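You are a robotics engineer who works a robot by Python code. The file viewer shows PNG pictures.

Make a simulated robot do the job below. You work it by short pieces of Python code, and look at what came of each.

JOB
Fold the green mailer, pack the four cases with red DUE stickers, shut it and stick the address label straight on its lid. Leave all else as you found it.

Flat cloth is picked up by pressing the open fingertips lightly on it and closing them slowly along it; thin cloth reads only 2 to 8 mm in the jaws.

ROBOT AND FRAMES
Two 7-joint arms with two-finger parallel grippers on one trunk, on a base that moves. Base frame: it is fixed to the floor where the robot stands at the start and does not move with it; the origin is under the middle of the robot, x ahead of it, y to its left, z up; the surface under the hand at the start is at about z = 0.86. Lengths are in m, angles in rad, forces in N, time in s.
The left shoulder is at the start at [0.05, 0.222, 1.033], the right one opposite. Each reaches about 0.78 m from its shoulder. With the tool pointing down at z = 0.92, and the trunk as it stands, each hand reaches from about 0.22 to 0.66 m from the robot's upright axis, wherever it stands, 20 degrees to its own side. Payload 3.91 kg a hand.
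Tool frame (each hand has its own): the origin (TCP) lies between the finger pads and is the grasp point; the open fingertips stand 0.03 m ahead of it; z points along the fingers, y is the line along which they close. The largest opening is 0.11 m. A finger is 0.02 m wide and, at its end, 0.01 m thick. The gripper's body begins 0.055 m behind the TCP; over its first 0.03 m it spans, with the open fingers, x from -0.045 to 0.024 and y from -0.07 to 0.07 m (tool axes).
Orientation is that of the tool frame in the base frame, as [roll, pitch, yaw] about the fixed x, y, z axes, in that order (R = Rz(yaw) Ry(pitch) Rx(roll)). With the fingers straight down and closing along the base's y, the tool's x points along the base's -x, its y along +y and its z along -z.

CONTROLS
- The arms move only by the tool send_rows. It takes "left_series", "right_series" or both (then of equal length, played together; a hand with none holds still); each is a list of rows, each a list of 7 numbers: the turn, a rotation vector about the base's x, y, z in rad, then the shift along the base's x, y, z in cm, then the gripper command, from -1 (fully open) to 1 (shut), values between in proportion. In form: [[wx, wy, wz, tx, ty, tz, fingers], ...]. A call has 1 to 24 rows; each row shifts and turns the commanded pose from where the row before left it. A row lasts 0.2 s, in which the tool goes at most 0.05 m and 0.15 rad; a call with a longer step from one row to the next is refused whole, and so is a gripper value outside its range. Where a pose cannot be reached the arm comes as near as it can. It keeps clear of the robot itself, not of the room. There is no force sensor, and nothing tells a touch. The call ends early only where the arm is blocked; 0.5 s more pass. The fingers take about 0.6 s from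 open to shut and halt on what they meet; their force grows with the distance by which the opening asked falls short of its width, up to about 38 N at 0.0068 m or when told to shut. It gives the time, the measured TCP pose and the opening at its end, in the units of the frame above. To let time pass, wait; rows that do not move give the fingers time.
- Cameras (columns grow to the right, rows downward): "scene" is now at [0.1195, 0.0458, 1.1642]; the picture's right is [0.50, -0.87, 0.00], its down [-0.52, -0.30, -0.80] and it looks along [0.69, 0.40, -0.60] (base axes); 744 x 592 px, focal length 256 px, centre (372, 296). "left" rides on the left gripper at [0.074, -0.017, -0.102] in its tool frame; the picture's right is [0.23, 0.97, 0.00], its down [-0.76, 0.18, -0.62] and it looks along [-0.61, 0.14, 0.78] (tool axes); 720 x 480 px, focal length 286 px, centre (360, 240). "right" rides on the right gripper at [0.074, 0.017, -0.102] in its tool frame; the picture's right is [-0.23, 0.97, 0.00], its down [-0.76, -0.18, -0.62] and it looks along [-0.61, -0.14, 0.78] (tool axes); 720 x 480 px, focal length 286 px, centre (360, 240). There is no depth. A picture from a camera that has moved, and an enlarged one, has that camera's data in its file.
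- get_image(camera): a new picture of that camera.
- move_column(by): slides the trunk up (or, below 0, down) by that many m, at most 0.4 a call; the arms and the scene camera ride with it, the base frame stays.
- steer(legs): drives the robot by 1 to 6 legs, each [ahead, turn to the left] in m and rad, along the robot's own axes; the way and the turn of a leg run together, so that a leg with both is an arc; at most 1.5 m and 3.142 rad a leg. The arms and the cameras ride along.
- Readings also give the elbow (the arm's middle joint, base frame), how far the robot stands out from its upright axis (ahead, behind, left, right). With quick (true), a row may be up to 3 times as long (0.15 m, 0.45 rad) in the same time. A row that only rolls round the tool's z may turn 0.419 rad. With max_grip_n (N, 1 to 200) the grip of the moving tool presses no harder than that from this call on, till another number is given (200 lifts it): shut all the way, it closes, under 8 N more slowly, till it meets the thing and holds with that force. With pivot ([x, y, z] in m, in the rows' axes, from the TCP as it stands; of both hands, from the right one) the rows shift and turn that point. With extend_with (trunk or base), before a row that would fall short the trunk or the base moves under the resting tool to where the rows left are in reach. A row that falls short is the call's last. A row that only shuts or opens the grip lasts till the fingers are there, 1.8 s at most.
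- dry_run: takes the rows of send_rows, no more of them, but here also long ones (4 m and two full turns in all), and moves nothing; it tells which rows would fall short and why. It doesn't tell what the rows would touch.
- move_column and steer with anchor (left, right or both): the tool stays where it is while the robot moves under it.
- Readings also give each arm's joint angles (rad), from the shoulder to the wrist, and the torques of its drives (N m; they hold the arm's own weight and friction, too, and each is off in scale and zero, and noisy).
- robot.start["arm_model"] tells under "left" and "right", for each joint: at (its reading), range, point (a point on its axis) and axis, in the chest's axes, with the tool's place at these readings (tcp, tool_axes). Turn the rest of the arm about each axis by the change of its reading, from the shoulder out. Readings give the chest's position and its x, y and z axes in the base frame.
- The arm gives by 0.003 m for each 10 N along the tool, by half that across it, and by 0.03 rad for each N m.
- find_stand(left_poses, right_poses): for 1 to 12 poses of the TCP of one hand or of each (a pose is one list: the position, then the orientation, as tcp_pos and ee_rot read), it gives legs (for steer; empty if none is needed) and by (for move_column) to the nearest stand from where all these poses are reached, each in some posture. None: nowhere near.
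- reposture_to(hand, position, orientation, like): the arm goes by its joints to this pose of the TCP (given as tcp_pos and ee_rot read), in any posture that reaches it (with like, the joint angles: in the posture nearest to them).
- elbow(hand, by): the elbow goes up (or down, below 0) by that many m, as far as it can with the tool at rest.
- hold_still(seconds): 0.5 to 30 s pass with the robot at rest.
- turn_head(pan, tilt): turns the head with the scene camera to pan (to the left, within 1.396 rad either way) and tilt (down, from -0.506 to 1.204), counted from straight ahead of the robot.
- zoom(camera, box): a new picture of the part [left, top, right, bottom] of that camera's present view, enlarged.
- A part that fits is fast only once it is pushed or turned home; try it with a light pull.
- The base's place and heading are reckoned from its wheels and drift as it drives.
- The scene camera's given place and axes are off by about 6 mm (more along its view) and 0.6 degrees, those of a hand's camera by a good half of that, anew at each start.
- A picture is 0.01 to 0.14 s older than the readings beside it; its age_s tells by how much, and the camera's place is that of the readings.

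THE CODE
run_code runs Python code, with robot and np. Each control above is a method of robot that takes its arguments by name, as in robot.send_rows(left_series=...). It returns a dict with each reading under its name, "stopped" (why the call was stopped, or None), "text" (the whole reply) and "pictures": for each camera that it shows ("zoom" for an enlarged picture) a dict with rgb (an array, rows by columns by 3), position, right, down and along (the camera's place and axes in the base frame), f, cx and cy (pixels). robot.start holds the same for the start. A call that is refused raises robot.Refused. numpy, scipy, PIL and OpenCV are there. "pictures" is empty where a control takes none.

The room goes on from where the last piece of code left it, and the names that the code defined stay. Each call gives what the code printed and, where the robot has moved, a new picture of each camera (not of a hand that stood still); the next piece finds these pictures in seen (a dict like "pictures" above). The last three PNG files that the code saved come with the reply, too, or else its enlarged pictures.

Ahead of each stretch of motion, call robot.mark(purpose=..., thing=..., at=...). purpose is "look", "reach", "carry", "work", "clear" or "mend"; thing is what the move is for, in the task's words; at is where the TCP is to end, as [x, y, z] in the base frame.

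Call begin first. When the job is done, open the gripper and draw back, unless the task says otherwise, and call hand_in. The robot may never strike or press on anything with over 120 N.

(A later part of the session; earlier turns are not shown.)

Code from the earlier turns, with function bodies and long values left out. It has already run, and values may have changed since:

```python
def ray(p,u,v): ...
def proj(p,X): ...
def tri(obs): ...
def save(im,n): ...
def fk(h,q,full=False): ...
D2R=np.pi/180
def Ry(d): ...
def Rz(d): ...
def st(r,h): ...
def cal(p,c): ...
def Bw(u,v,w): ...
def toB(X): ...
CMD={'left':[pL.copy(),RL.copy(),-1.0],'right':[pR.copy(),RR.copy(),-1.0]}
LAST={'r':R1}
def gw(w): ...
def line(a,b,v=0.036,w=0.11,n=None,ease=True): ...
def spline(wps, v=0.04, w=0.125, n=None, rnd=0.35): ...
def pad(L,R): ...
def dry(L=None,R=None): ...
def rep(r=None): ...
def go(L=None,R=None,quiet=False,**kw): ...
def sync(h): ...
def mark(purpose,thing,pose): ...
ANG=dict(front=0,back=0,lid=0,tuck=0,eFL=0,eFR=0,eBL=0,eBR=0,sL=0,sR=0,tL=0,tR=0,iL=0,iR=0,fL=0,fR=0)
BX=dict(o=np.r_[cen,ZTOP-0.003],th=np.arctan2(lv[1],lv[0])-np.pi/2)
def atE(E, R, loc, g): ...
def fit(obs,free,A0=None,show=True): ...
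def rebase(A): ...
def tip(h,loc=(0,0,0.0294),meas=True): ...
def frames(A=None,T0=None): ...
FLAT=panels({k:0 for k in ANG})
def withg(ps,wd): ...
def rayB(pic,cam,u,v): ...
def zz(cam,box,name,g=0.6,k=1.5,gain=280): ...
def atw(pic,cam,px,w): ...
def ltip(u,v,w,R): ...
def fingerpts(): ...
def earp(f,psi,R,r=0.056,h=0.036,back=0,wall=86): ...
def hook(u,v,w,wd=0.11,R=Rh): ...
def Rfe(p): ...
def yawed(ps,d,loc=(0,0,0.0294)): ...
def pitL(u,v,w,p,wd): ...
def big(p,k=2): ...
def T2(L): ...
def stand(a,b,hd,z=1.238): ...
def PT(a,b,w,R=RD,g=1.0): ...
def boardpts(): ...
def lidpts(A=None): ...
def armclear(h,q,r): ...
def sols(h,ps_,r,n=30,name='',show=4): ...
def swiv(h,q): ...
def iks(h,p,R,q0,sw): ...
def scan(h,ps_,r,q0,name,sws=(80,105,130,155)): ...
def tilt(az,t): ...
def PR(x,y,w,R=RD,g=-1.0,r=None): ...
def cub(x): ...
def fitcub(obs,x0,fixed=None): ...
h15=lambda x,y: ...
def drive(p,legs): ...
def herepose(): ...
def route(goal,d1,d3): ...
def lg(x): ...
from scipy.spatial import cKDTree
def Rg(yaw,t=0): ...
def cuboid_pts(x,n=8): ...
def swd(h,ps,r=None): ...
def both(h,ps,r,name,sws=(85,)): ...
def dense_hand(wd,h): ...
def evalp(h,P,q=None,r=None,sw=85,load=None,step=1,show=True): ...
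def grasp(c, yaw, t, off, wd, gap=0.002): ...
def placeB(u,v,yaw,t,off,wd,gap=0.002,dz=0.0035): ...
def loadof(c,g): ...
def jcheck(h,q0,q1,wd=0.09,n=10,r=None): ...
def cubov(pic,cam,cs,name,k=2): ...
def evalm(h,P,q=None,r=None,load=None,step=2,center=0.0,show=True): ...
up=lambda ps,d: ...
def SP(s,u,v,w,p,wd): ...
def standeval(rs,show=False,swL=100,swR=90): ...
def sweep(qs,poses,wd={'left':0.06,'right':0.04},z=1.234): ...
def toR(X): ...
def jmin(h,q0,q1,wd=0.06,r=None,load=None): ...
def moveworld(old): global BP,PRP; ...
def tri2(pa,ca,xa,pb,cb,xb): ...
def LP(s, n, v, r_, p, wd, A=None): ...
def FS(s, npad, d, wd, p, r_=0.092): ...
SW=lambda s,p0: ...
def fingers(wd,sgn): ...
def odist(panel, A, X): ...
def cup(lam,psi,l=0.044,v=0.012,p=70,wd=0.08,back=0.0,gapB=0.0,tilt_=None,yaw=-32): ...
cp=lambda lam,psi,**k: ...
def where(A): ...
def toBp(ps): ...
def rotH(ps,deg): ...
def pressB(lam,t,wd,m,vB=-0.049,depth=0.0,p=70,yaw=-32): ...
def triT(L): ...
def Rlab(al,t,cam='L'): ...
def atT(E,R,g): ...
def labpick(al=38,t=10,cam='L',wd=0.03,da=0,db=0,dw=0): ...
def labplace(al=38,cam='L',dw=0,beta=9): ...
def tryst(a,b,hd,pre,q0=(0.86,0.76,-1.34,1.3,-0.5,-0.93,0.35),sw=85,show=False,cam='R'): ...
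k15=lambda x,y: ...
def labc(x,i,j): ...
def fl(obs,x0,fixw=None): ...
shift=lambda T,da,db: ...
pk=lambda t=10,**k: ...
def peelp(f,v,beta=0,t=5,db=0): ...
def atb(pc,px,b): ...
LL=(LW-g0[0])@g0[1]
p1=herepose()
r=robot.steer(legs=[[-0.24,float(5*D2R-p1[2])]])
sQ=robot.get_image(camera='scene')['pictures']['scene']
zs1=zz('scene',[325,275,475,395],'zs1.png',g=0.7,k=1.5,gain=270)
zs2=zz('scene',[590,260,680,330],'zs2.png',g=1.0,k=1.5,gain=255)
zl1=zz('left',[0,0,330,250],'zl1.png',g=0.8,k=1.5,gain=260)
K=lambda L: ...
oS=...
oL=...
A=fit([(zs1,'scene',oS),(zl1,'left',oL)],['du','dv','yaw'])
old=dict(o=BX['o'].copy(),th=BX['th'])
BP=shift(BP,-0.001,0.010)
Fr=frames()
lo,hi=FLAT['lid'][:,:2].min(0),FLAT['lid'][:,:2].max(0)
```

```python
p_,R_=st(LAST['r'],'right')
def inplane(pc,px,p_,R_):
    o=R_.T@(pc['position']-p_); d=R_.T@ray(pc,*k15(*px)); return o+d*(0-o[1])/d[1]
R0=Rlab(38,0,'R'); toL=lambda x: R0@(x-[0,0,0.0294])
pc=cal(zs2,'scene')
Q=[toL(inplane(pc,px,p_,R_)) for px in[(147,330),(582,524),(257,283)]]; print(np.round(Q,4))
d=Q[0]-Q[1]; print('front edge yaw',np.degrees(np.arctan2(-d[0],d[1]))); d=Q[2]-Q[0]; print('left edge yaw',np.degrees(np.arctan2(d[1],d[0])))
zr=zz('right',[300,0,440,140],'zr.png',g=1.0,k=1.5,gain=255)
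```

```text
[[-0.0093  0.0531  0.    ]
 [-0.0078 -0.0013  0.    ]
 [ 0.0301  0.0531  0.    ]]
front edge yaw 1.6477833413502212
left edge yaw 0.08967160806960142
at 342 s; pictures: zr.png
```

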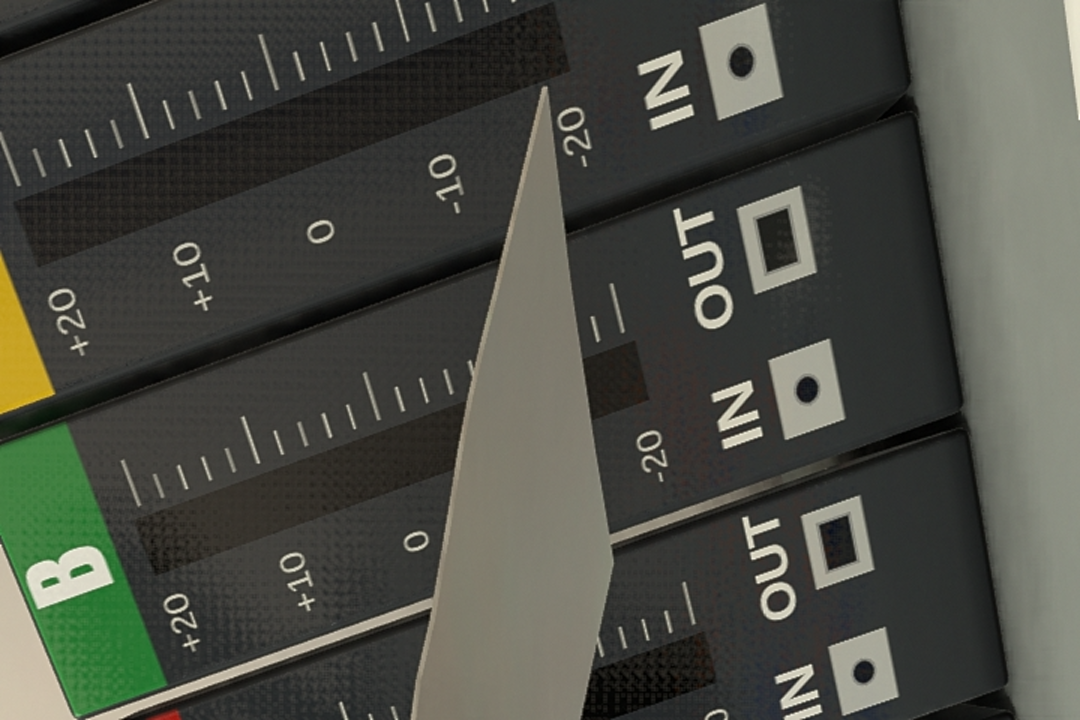

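```python
WL=0.076
def lp(du=0,dv=0,dw=0,beta=9,yaw=0,g=1.0): return atE([-0.0465+du,-0.036+dv,WL+0.016+dw],Rz(yaw)@Ry(beta)@Rlab(38,0,'R'),(0,0,0.0294),g)
def dab(u,h,v=-0.02,yaw=-20,t=12,wd=0.026): return atE([u,v,WL+h],Rg(yaw,t),(0.008,0,0.0294),gw(wd))
hovR=lp(dw=0.04,beta=6)
PRr=spline([CMD['right'],lp(dv=-0.09,dw=0.075,beta=5,yaw=-10),hovR],v=0.04)
hovL=dab(0.0,0.095,v=0.035,yaw=-15,t=12)
PLl=spline([CMD['left'],hovL],n=len(PRr))
print(len(PRr),len(PLl))
qR=evalm('right',PRr,load=LL,step=3); qL=evalm('left',PLl,step=3)
def hh(L,R):
    L,R=pad(L,R)
    return [round(cKDTree(dense_hand(0.055*(1-l[2]),'left')@l[1].T+l[0]).query(dense_hand(0.055*(1-r_[2]),'right')@r_[1].T+r_[0])[0].min(),3) for l,r_ in zip(L,R)]
print(hh(PLl,PRr))
P2=spline([hovL,dab(0.047,0.03),dab(0.047,0),dab(0.02,0)]); q=evalm('left',P2,qL,step=1); print(hh(P2,[lp()]))
evalm('right',line(hovR,lp()),qR)
dry(PLl+P2,PRr+line(hovR,lp()))
```

```text
11 11
 0 [ 0.501 -0.35   0.191] [ 0.61  1.53 -1.19  2.17 -0.51 -0.97  0.5 ] sw 106 m 0.35 e 0.000 | hand brd 0.715 lid 0.202 | arm 0.718 0.243
 3 [ 0.484 -0.254  0.182] [ 0.58  1.43 -1.22  2.25 -0.7  -0.89  0.48] sw 101 m 0.27 e 0.000 | hand brd 0.616 lid 0.136 | arm 0.680 0.215
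 6 [ 0.465 -0.147  0.172] [ 0.59  1.25 -1.26  2.25 -0.84 -0.74  0.4 ] sw 92 m 0.26 e 0.000 | hand brd 0.500 lid 0.066 | arm 0.630 0.178
 9 [ 0.458 -0.053  0.145] [ 0.63  0.99 -1.32  2.13 -0.87 -0.6   0.3 ] sw 80 m 0.38 e 0.000 | hand brd 0.402 lid 0.029 | arm 0.567 0.125
10 [ 0.458 -0.028  0.135] [ 0.65  0.92 -1.34  2.08 -0.88 -0.56  0.29] sw 78 m 0.44 e 0.000 | hand brd 0.374 lid 0.025 | arm 0.548 0.110
n 11 min marg 0.25 maxerr 0.000 hand brd 0.374 lid 0.025 arm brd 0.548 lid 0.110
 0 [0.359 0.232 0.228] [ 1.98  0.94 -1.87  2.25  1.53 -1.37  1.28] sw 101 m 0.26 e 0.000 | hand brd 0.228 lid 0.157 | arm 0.311 0.315
 3 [0.408 0.182 0.221] [ 1.91  0.7  -1.85  2.03  1.55 -1.32  1.21] sw 104 m 0.48 e 0.000 | hand brd 0.223 lid 0.120 | arm 0.289 0.285
 6 [0.462 0.127 0.212] [ 1.84  0.46 -1.82  1.73  1.59 -1.29  1.06] sw 105 m 0.72 e 0.000 | hand brd 0.241 lid 0.106 | arm 0.272 0.267
 9 [0.512 0.077 0.204] [ 1.77  0.23 -1.8   1.4   1.63 -1.29  0.87] sw 105 m 0.64 e 0.000 | hand brd 0.277 lid 0.098 | arm 0.268 0.260
10 [0.525 0.063 0.202] [ 1.75  0.17 -1.79  1.3   1.65 -1.29  0.8 ] sw 104 m 0.57 e 0.000 | hand brd 0.286 lid 0.096 | arm 0.270 0.258
n 11 min marg 0.26 maxerr 0.000 hand brd 0.223 lid 0.096 arm brd 0.268 lid 0.258
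[np.float64(0.437), np.float64(0.413), np.float64(0.38), np.float64(0.334), np.float64(0.288), np.float64(0.243), np.float64(0.201), np.float64(0.158), np.float64(0.128), np.float64(0.09), np.float64(0.068)]
 0 [0.541 0.046 0.18 ] [ 1.7   0.08 -1.8   1.16  1.64 -1.26  0.73] sw 104 m 0.49 e 0.000 | hand brd 0.298 lid 0.074 | arm 0.270 0.236
 1 [0.561 0.025 0.154] [ 1.63 -0.03 -1.81  0.96  1.63 -1.24  0.61] sw 103 m 0.37 e 0.000 | hand brd 0.315 lid 0.048 | arm 0.276 0.210
 2 [0.571 0.011 0.121] [ 1.55 -0.13 -1.82  0.79  1.62 -1.2   0.53] sw 102 m 0.27 e 0.000 | hand brd 0.326 lid 0.015 | arm 0.284 0.176
 3 [0.547 0.009 0.107] [ 1.55 -0.06 -1.85  0.97  1.58 -1.16  0.65] sw 103 m 0.34 e 0.000 | hand brd 0.330 lid 0.003 | arm 0.275 0.162
n 4 min marg 0.27 maxerr 0.000 hand brd 0.298 lid 0.003 arm brd 0.270 lid 0.162
[np.float64(0.079), np.float64(0.071), np.float64(0.062), np.float64(0.043)]
 0 [ 0.458 -0.028  0.115] [ 0.61  0.9  -1.34  2.03 -0.92 -0.55  0.33] sw 77 m 0.48 e 0.000 | hand brd 0.425 lid 0.024 | arm 0.546 0.103
 1 [ 0.458 -0.028  0.096] [ 0.58  0.88 -1.34  1.98 -0.97 -0.53  0.38] sw 77 m 0.53 e 0.000 | hand brd 0.425 lid 0.006 | arm 0.544 0.097
n 2 min marg 0.48 maxerr 0.000 hand brd 0.425 lid 0.006 arm brd 0.544 lid 0.097
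every row is in reach
at 342 s; pictures: scene
```

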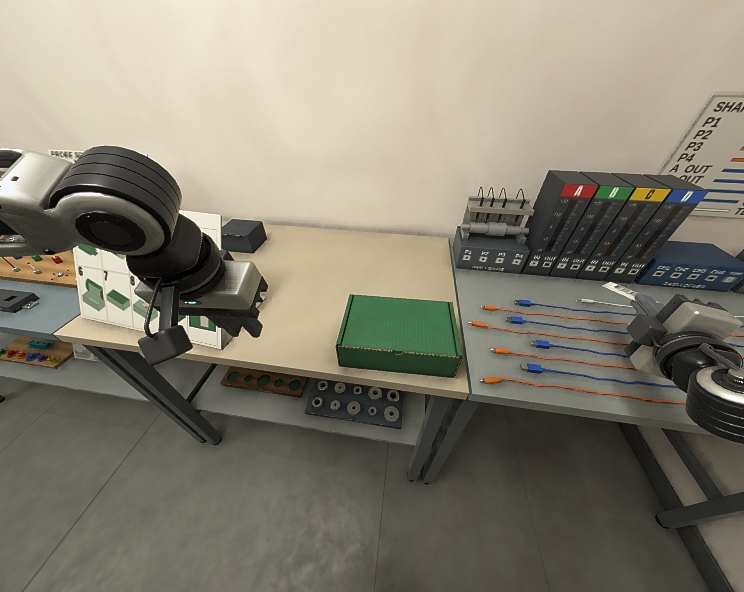

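```python
def dab(u,h,v=-0.02,yaw=-15,t=15,wd=0.03): return atE([u,v,WL+h],Rg(yaw,t),(0.008,0,0.0294),gw(wd))
hovL=dab(0.0,0.095,v=0.035,yaw=-12)
PLl=spline([CMD['left'],hovL],n=len(PRr)); PLl=[withg(p_,0.03) for p_ in PLl]
mark('carry','address label',lp())
go(PLl,PRr)
zs3=zz('scene',[335,255,475,375],'zs3.png',g=0.8,k=1.5,gain=260)
```

```text
l B [-0.0013  0.0358  0.2022] err mm [-1.4  0.8  0.7] rot [ 0.003  0.    -0.002] w 0.0306 q [ 1.76  0.2  -1.79  1.37  1.58 -1.26  0.92] tq [11.16, 0.64, 9.48, -1.03, -0.26, 0.29, 0.07]
r B [-0.0718 -0.0542  0.1359] err mm [-2.2 -0.1  1.5] rot [-0.001  0.     0.002] w 0.0 q [ 0.63  0.92 -1.32  2.08 -0.88 -0.55  0.28] tq [8.22, 3.02, 4.84, 4.25, -0.54, -0.18, -0.07]
at 345 s; pictures: scene, right, left, zs3.png
```

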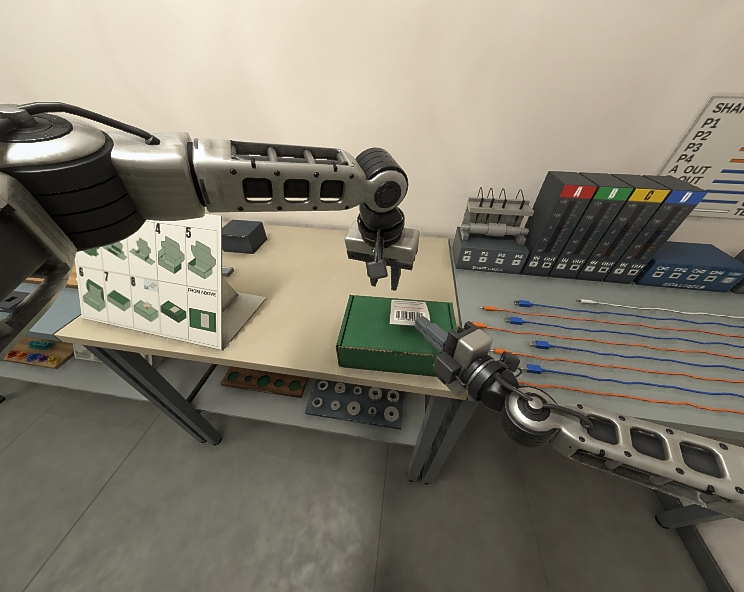

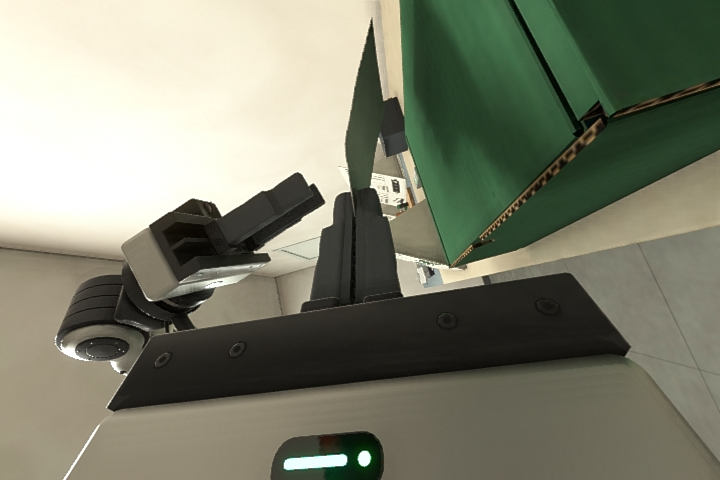

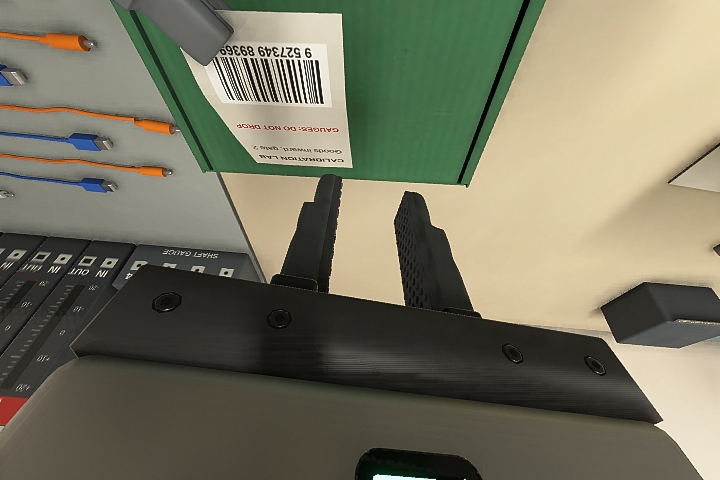

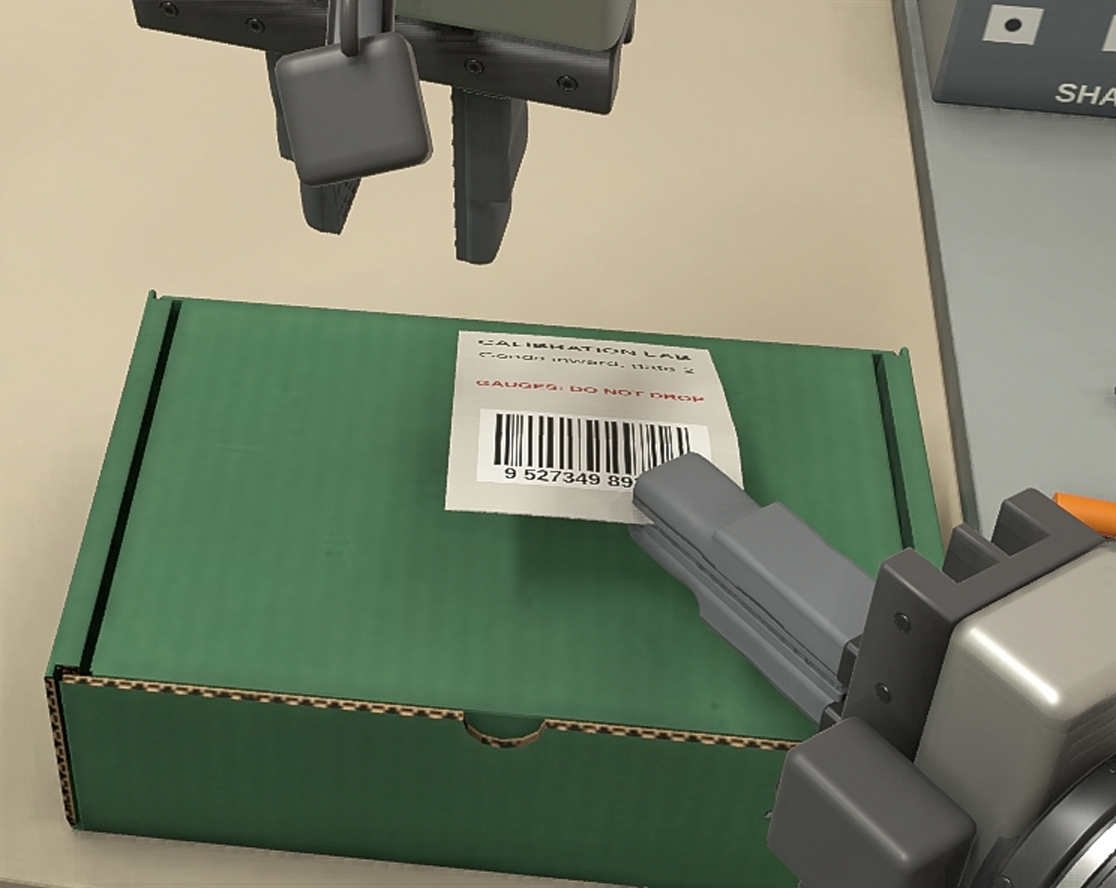

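```python
zl4=zz('left',[170,0,490,210],'zl4.png',g=0.9,k=1.5,gain=255)
zr4=zz('right',[330,0,690,290],'zr4.png',g=0.7,k=1.5,gain=260)
```

```text
at 345 s; pictures: zl4.png, zr4.png
```

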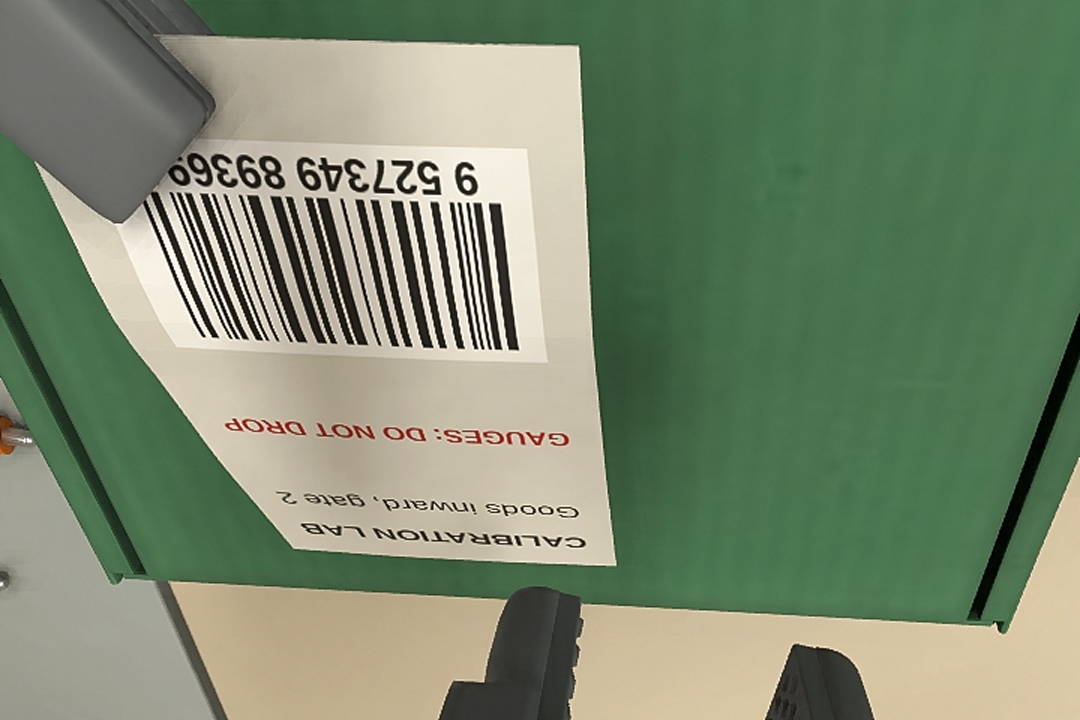

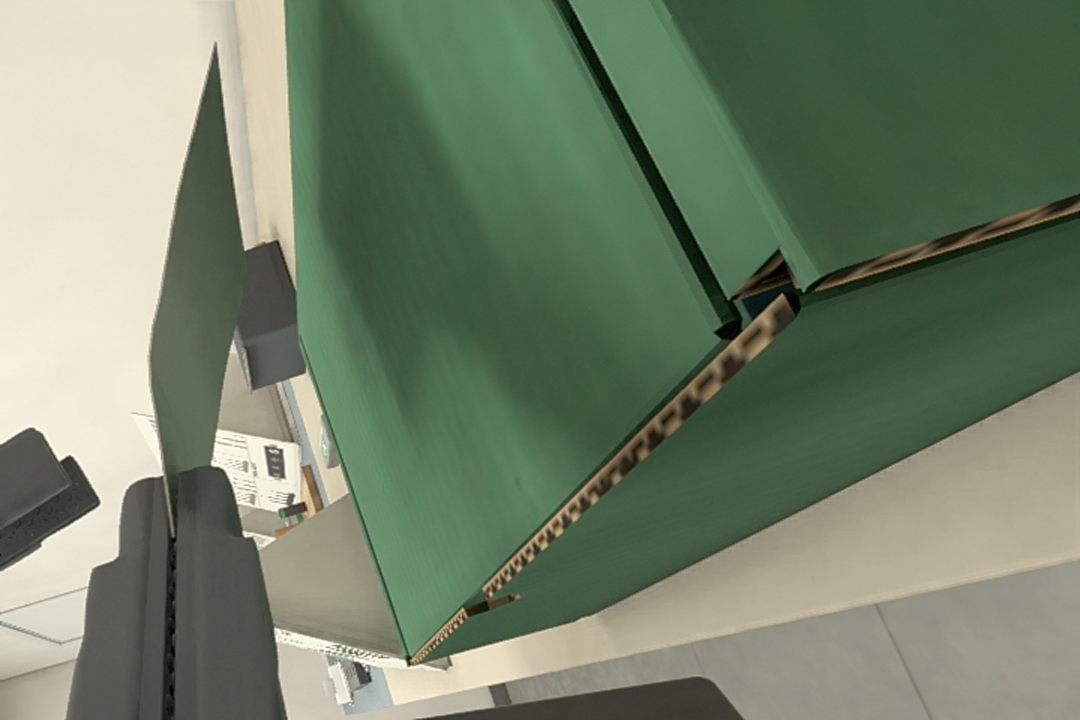

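```python
cs,cl,cr=cal(zs3,'scene'),cal(zl4,'left'),cal(zr4,'right')
T={}
for nm,a_,b_ in[('FL',(445,510),(579,46)),('RL',(459,331),(616,566)),('RR',(708,348),(295,549)),('bcL',(476,481),(527,150)),('bcL2',(481,409),(547,362)),('bcR2',(707,426),(177,346)),('lidRL',(182,300),(967,620)),('lidRR',(873,353),(147,574)),('cornL',(153,291),(1004,633)),('cornR',(905,347),(113,584))]:
    Xx,e=tri([(cs,*k15(*a_)),(cl,*k15(*b_))]); T[nm]=toB(Xx); print(nm,np.round(T[nm],4),e)
ya=lambda d:np.degrees(np.arctan2(d[1],d[0]))
print('left edge',ya(T['RL']-T['FL']),'far edge',ya(T['RL']-T['RR'])-90,'bc',ya(T['bcL2']-T['bcR2'])-90,'lid rear',ya(T['lidRL']-T['lidRR'])-90,ya(T['cornL']-T['cornR'])-90)
Xx,e=tri([(cs,*k15(708,348)),(cl,*k15(295,549)),(cr,*k15(216,42))]); print('RR3',np.round(toB(Xx),4),e)
for nm,px,v in[('lid FR',(714,331),-0.112),('wall top R',(785,293),-0.1205),('notch R',(484,592),-0.0115),('notch L',(466,609),0.0115),('lid right edge',(552,0),-0.112),('RL corner',(299,336),0.125)]:
    o,d=rayB(zr4,'right',*k15(*px)); print(nm,np.round(o+d*(v-o[1])/d[1],4))
print('tip',np.round(tip('right'),4))
p_,R_=st(LAST['r'],'right')
for sx in(1,):
    for sy in(0.0015,0.0095): print(sx,sy,np.round((proj(cr,p_+R_@[0.01*sx,sy,0.0294])+.5)*1.5-.5,1))
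```

```text
FL [-0.0609  0.0197  0.1323] [array([-1.7,  0.3]), array([-3.5,  0.9])]
RL [0.0498 0.0198 0.094 ] [array([-1.3,  0.5]), array([-1.6,  0.7])]
RR [ 0.0489 -0.0575  0.0952] [array([-0.8,  1.1]), array([-0.9,  1.4])]
bcL [-0.0491  0.0121  0.1315] [array([-1.5,  0.4]), array([-2.8,  1. ])]
bcL2 [-0.017   0.0119  0.1263] [array([-1.4,  0.5]), array([-2.3,  1. ])]
bcR2 [-0.0168 -0.05    0.1263] [array([-0.8,  0.9]), array([-1.2,  1.5])]
lidRL [0.0739 0.1122 0.0778] [array([-0.9, -1. ]), array([-1.1, -1.2])]
lidRR [ 0.0801 -0.116   0.0705] [array([-0.4,  0.9]), array([-0.4,  1. ])]
cornL [0.0764 0.1224 0.0789] [array([-1.1, -1.5]), array([-1.4, -1.9])]
cornR [ 0.083  -0.1265  0.0719] [array([-0.2,  0.5]), array([-0.2,  0.5])]
left edge 0.055724168971917044 far edge -0.6449641665342796 bc 0.13642833254176878 lid rear 1.5590241399456204 1.5116088581050917
RR3 [ 0.0463 -0.0564  0.0978] [array([-2.1,  0.6]), array([-2. ,  0.2]), array([-0.5, -1.2])]
lid FR [-0.0775 -0.112   0.0731]
wall top R [-0.0797 -0.1205  0.0728]
notch R [-0.0797 -0.0115  0.0731]
notch L [-0.0791  0.0115  0.0725]
lid right edge [-0.0343 -0.112   0.0723]
RL corner [0.0831 0.125  0.0731]
tip [-0.0488 -0.036   0.1335]
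1 0.0015 [177.7 469.8]
1 0.0095 [215.2 461.9]
at 345 s; pictures: none, as the robot has not moved
```

```python
WL=0.073
PRr=spline([CMD['right'],lp(du=0.006,dw=0.021,beta=7,yaw=-0.3,dv=-0.001),lp(du=0.0015,dw=0.0,beta=9,yaw=-0.3,dv=-0.001)],v=0.012,rnd=0.1)
PLl=spline([CMD['left'],dab(0.04,0.045,v=-0.012),dab(0.047,0.014)],n=len(PRr),v=0.03)
PLl+=[dab(0.047,0.005),dab(0.047,0.0),dab(0.047,-0.002),dab(0.047,-0.002)]
print(len(PRr),len(PLl),min(hh(PLl,PRr)))
mark('carry','address label',PRr[-1])
go(PLl,PRr)
zs5=zz('scene',[335,255,475,375],'zs5.png',g=0.8,k=1.5,gain=260)
zr5=zz('right',[250,0,510,260],'zr5.png',g=0.7,k=1.5,gain=260)
```

```text
4 9 0.05
l B [ 0.0454 -0.0199  0.1072] err mm [-1.7  0.2  5.7] rot [ 0.006  0.001 -0.   ] w 0.0306 q [ 1.53 -0.11 -1.84  0.85  1.55 -1.14  0.68] tq [8.96, -0.93, 4.86, -0.65, 0.05, 0.24, 0.02]
r B [-0.0702 -0.0543  0.0942] err mm [-2.2  0.7  1.6] rot [0.002 0.002 0.001] w 0.0 q [ 0.58  0.88 -1.33  1.98 -0.97 -0.53  0.38] tq [8.68, 2.02, 4.06, 5.13, -0.45, -0.18, -0.16]
at 347 s; pictures: scene, right, left, zs5.png, zr5.png
```

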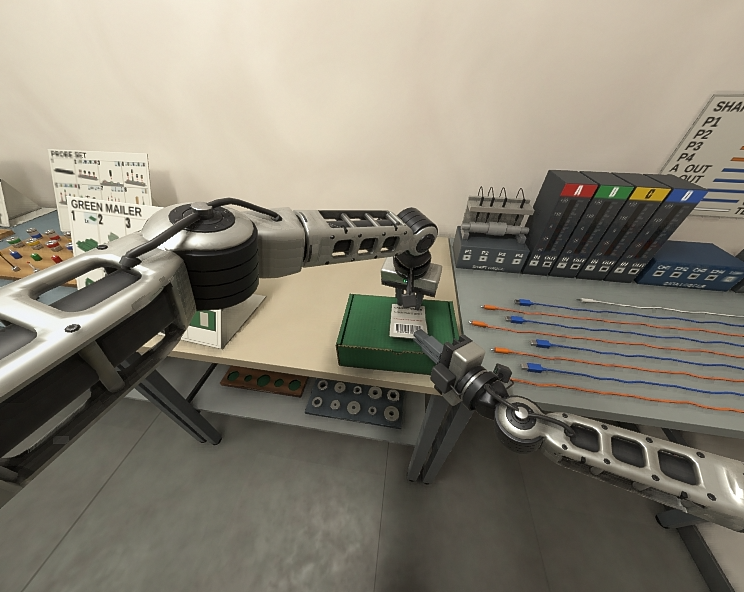

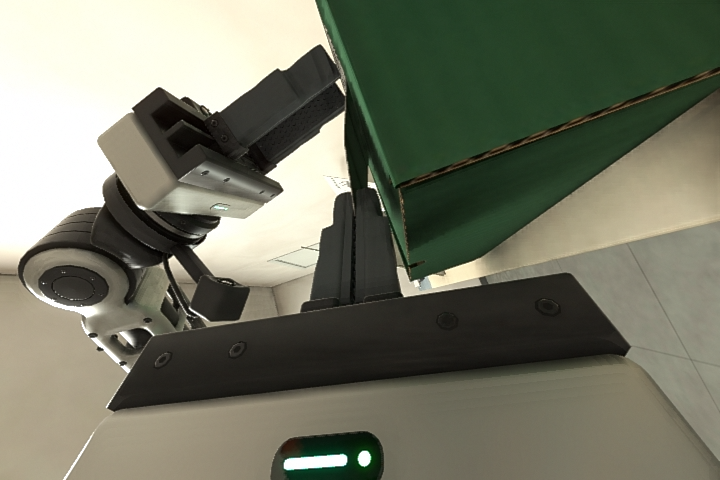

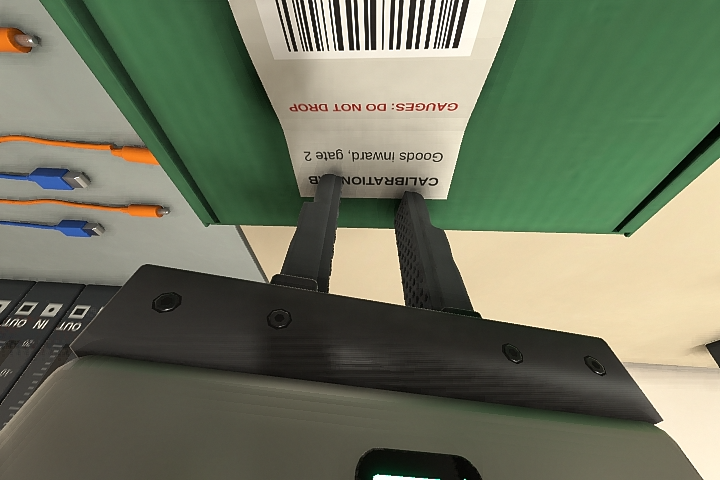

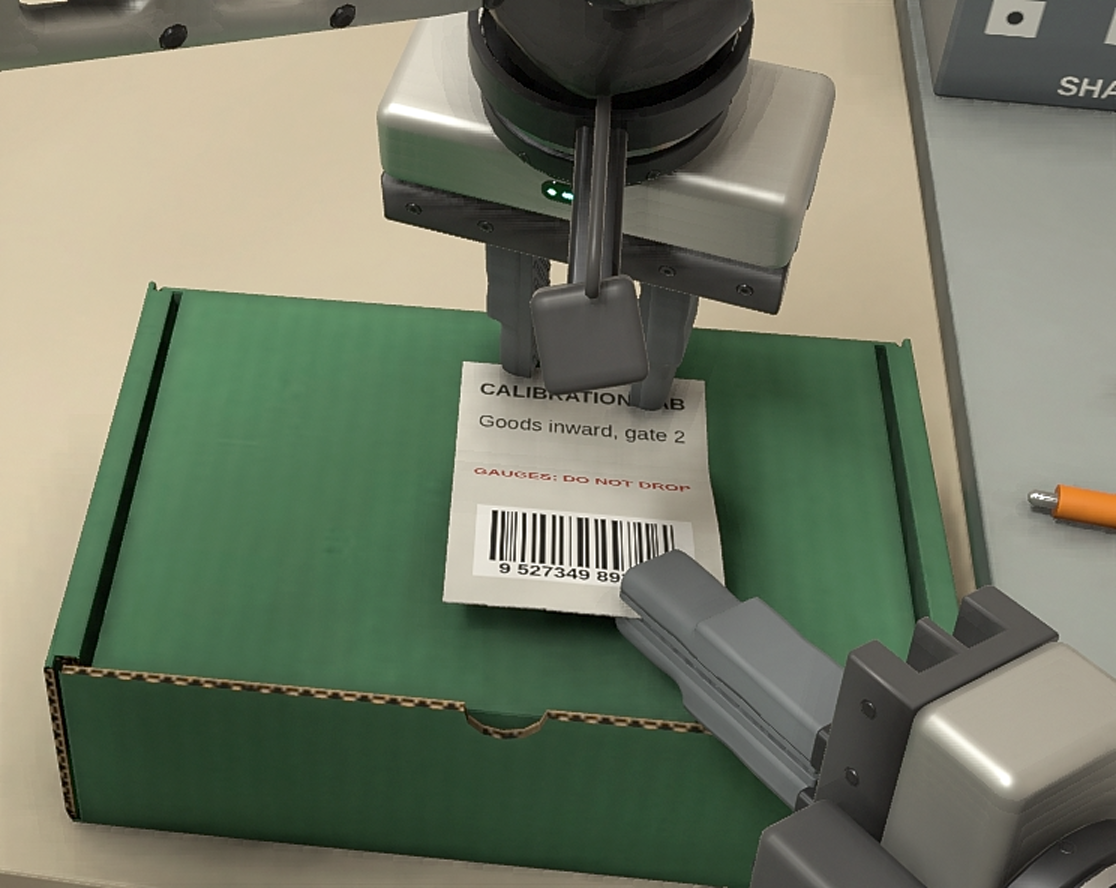

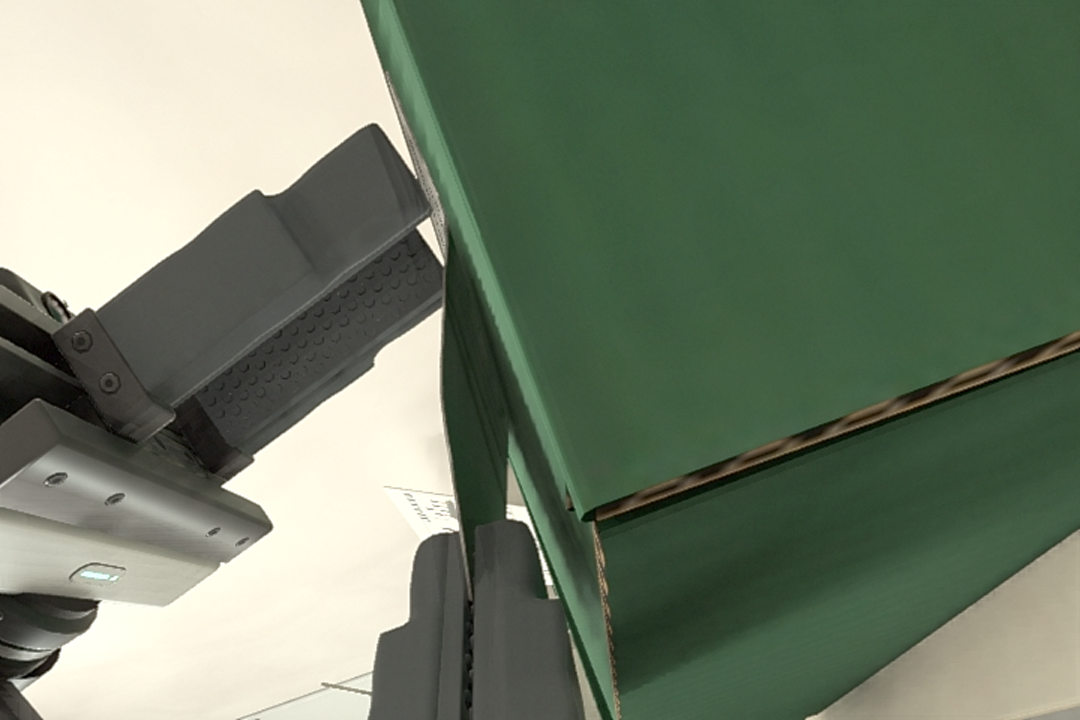

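```python
c=CMD['right']; z=c[1][:,2]
def back(d,dw,wd): return [c[0]-z*d+np.array([0,0,dw]),c[1],gw(wd)]
P=[back(0,0.002,0.008),back(0,0.002,0.008),back(0.008,0.002,0.008),back(0.02,0.001,0.008),back(0.035,0.001,0.008)]
end=lp(du=-0.06,dv=-0.11,dw=0.05,beta=9,yaw=0,g=gw(0.03))
Q=spline([P[-1],back(0.06,0.012,0.016),end],v=0.035)
for i,p_ in enumerate(Q): p_[2]=gw(0.008) if i==0 else gw(min(0.008+0.012*i,0.04))
evalm('right',P+Q,step=1); print(hh([CMD['left']],P+Q))
mark('clear','address label',end)
go(None,P+Q)
zs6=zz('scene',[335,255,475,375],'zs6.png',g=0.8,k=1.5,gain=260)
l6=robot.get_image(camera='left')['pictures']['left']; save(l6['rgb'],'l6.png')
```

```text
0 [ 0.459 -0.029  0.095] [ 0.59  0.89 -1.33  1.99 -0.96 -0.53  0.37] sw 77 m 0.53 e 0.000 | hand brd 0.426 lid 0.002 | arm 0.544 0.096
 1 [ 0.459 -0.029  0.095] [ 0.59  0.89 -1.33  1.99 -0.96 -0.53  0.37] sw 77 m 0.53 e 0.000 | hand brd 0.426 lid 0.002 | arm 0.544 0.096
 2 [ 0.453 -0.034  0.096] [ 0.57  0.91 -1.33  2.01 -0.97 -0.53  0.38] sw 78 m 0.50 e 0.000 | hand brd 0.431 lid 0.001 | arm 0.551 0.103
 3 [ 0.444 -0.042  0.096] [ 0.55  0.94 -1.33  2.04 -1.   -0.54  0.4 ] sw 79 m 0.47 e 0.000 | hand brd 0.439 lid 0.003 | arm 0.560 0.115
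 4 [ 0.433 -0.052  0.098] [ 0.52  0.99 -1.32  2.08 -1.04 -0.55  0.43] sw 81 m 0.43 e 0.000 | hand brd 0.450 lid 0.006 | arm 0.573 0.129
 5 [ 0.419 -0.068  0.11 ] [ 0.49  1.07 -1.32  2.16 -1.06 -0.56  0.45] sw 84 m 0.35 e 0.000 | hand brd 0.467 lid 0.017 | arm 0.593 0.151
 6 [ 0.41  -0.092  0.122] [ 0.47  1.18 -1.29  2.22 -1.12 -0.54  0.54] sw 91 m 0.29 e 0.000 | hand brd 0.493 lid 0.027 | arm 0.621 0.173
 7 [ 0.406 -0.119  0.134] [ 0.44  1.29 -1.26  2.25 -1.23 -0.52  0.69] sw 98 m 0.26 e 0.000 | hand brd 0.520 lid 0.037 | arm 0.649 0.195
 8 [ 0.403 -0.141  0.143] [ 0.42  1.39 -1.24  2.27 -1.34 -0.52  0.84] sw 104 m 0.24 e 0.000 | hand brd 0.543 lid 0.053 | arm 0.672 0.214
n 9 min marg 0.24 maxerr 0.000 hand brd 0.426 lid 0.001 arm brd 0.544 lid 0.096
[np.float64(0.05), np.float64(0.05), np.float64(0.055), np.float64(0.056), np.float64(0.06), np.float64(0.058), np.float64(0.068), np.float64(0.091), np.float64(0.112)]
l B [ 0.0454 -0.0199  0.1072] err mm [-1.7  0.2  5.7] rot [ 0.006  0.001 -0.   ] w 0.0306 q [ 1.53 -0.11 -1.84  0.85  1.55 -1.14  0.68] tq [9.22, -0.56, 5.02, -0.14, 0.24, 0.17, 0.06]
r B [-0.1315 -0.1643  0.1436] err mm [-2.1 -0.2  1. ] rot [-0.003  0.004  0.003] w 0.04 q [ 0.39  1.39 -1.21  2.28 -1.33 -0.51  0.83] tq [6.13, 5.54, 3.94, 3.56, -0.27, -0.79, -0.17]
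at 349 s; pictures: scene, right, zs6.png, l6.png
```

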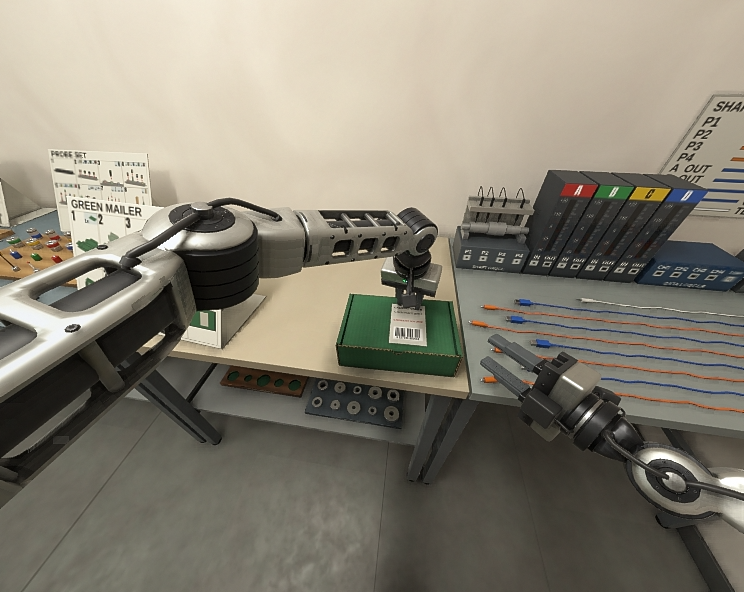

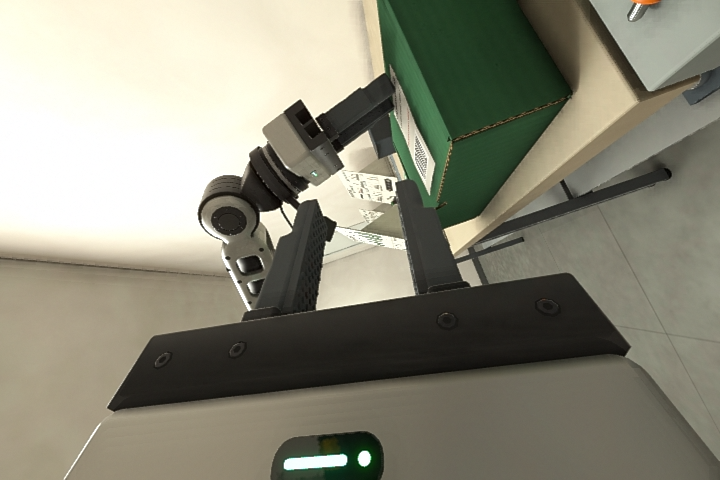

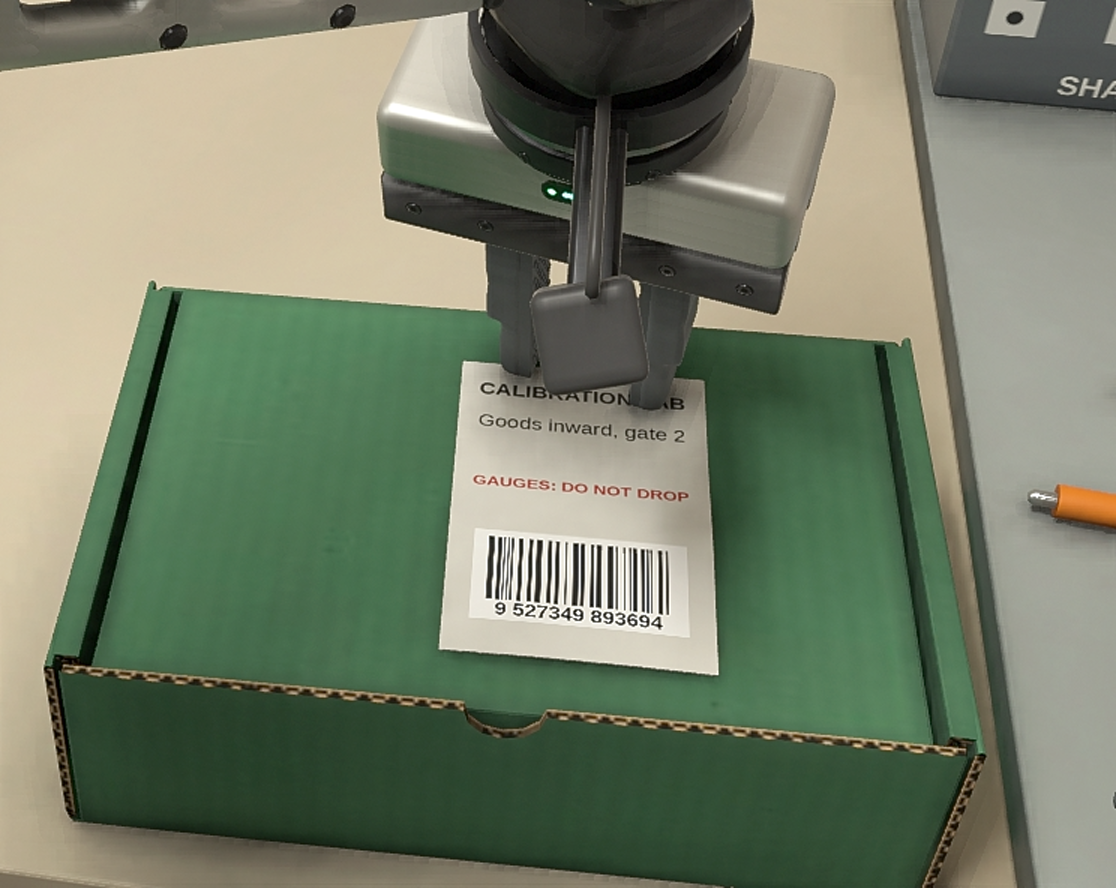

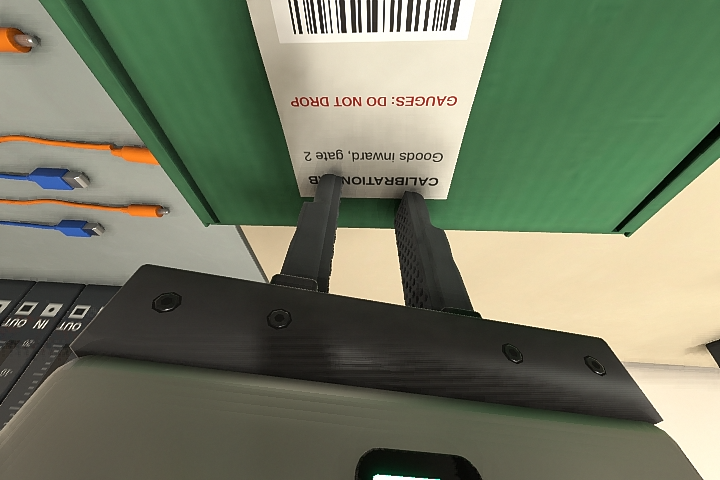

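```python
for nm,px in[('FL',(440,648)),('FR',(719,675)),('RL',(463,361)),('RR',(705,379))]: print(nm,np.round(atw(zs6,'scene',k15(*px),0.0735),4))
P=[]; u0=0.047
for u in(0.023,-0.001,-0.024,-0.045):
    P+=[dab(u0,0.011),dab(u,0.013),dab(u,0.005),dab(u,-0.001),dab(u,-0.001)]; u0=u
evalm('left',P,step=5); print(min(hh(P,[CMD['right']])))
mark('work','address label',P[-1])
go(P,None)
zr7=zz('right',[340,20,520,240],'zr7.png',g=0.7,k=1.5,gain=260)
```

```text
FL [-0.0621  0.0178  0.0735]
FR [-0.0629 -0.0582  0.0735]
RL [0.0541 0.0174 0.0735]
RR [ 0.0544 -0.0596  0.0735]
 0 [0.573 0.011 0.115] [ 1.55 -0.11 -1.83  0.86  1.56 -1.15  0.68] sw 103 m 0.29 e 0.000 | hand brd 0.328 lid 0.008 | arm 0.279 0.168
 5 [0.549 0.01  0.115] [ 1.57 -0.04 -1.85  1.04  1.53 -1.14  0.8 ] sw 104 m 0.36 e 0.000 | hand brd 0.332 lid 0.008 | arm 0.274 0.168
10 [0.525 0.009 0.115] [ 1.6   0.   -1.87  1.19  1.5  -1.14  0.92] sw 105 m 0.40 e 0.000 | hand brd 0.336 lid 0.008 | arm 0.271 0.168
15 [0.502 0.008 0.115] [ 1.62  0.04 -1.88  1.32  1.47 -1.14  1.01] sw 106 m 0.44 e 0.000 | hand brd 0.339 lid 0.009 | arm 0.270 0.168
19 [0.481 0.007 0.103] [ 1.62  0.06 -1.91  1.41  1.43 -1.12  1.1 ] sw 106 m 0.46 e 0.000 | hand brd 0.343 lid 0.003 | arm 0.268 0.156
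n 20 min marg 0.29 maxerr 0.000 hand brd 0.328 lid 0.003 arm brd 0.268 lid 0.156
0.061
l B [-0.0448 -0.0193  0.1036] err mm [0.  0.8 1.1] rot [ 0.006  0.001 -0.   ] w 0.0303 q [ 1.6   0.06 -1.9   1.41  1.41 -1.13  1.1 ] tq [9.18, 0.05, 7.4, 0.52, 0.43, 0.11, 0.1]
r B [-0.1313 -0.1644  0.1447] err mm [-1.9 -0.3  2.1] rot [-0.002  0.002  0.001] w 0.04 q [ 0.39  1.38 -1.22  2.27 -1.35 -0.52  0.84] tq [5.59, 6.0, 3.91, 3.68, -0.4, -0.7, -0.08]
at 353 s; pictures: scene, left, zr7.png
```

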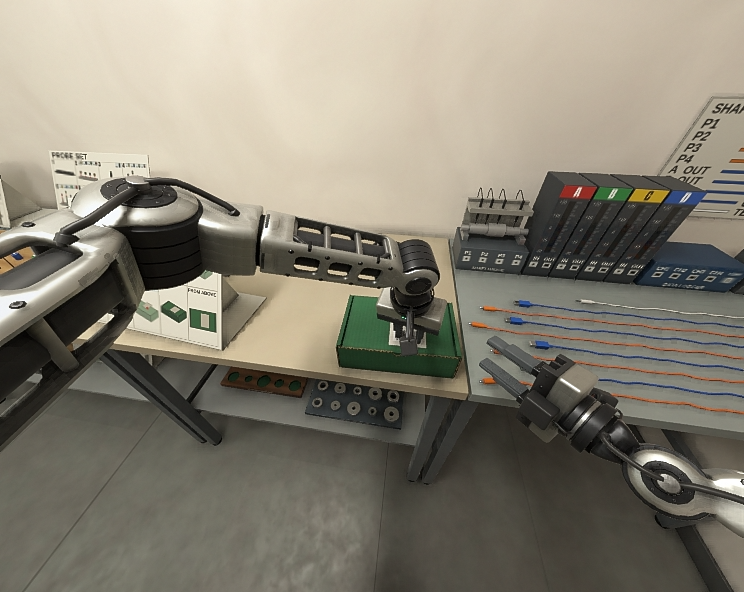

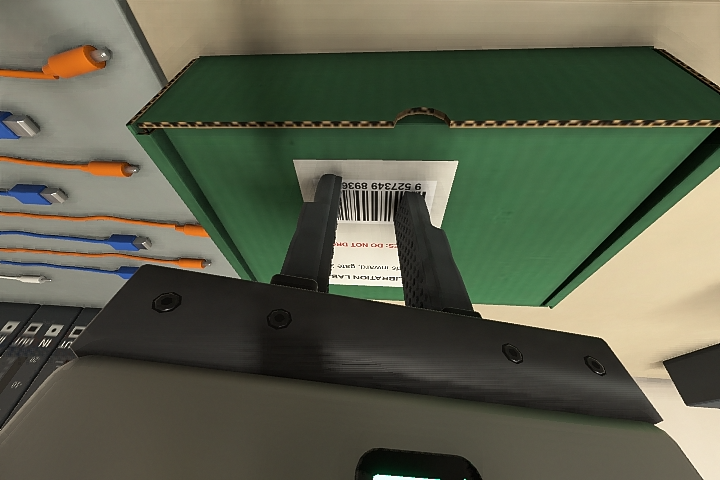

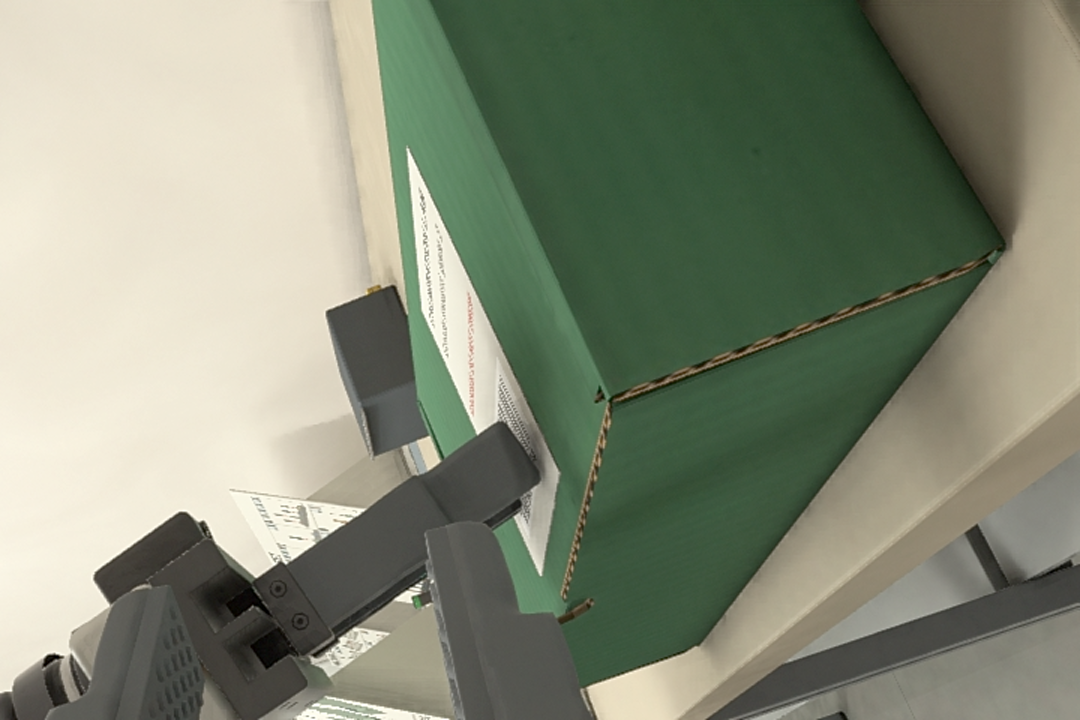

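```python
for nm,px,v in[('lab FR',(559,473),-0.0585),('lab RR',(408,147),-0.059),('lab FL',(541,575),0.0177),('lab RL',(421,300),0.0175),('notch R',(565,597),-0.0115),('wall top R',(606,405),-0.1205)]:
    o,d=rayB(zr7,'right',*k15(*px)); print(nm,np.round(o+d*(v-o[1])/d[1],4))
for n in('tuck','fL','front','back','iL','tL'): print(n,np.round(FLAT[n][:,:2].min(0),4),np.round(FLAT[n][:,:2].max(0),4))
print(tip('left',(0.01,0,0.0294)))
r=LAST['r']; q=np.array(r['left_joint angles']); pos,Rt,Pj,Aj=fk('left',q,True); Jv=np.cross(Aj,pos-Pj); print('dtau per N up',np.round(Jv[:,2],3))
zl7=zz('left',[110,90,460,320],'zl7.png',g=0.7,k=1.5,gain=260)
zs7=zz('scene',[335,275,475,385],'zs7.png',g=0.8,k=1.5,gain=260)
```

```text
lab FR [-0.0605 -0.0585  0.0723]
lab RR [ 0.0537 -0.059   0.0753]
lab FL [-0.059   0.0177  0.072 ]
lab RL [0.0594 0.0175 0.0745]
notch R [-0.0785 -0.0115  0.0734]
wall top R [-0.0787 -0.1205  0.0747]
tuck [ 0.3065 -0.107 ] [0.3745 0.107 ]
fL [0.154 0.112] [0.3   0.176]
front [-0.1525 -0.12  ] [-0.0785  0.12  ]
back [ 0.0785 -0.12  ] [0.1525 0.12  ]
iL [-0.076  0.203] [0.076  0.2745]
tL [-0.076   0.1965] [0.076 0.203]
[-0.0469 -0.0186  0.0726]
dtau per N up [ 0.428  0.009  0.302 -0.045 -0.04   0.021  0.   ]
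at 353 s; pictures: zl7.png, zs7.png
```

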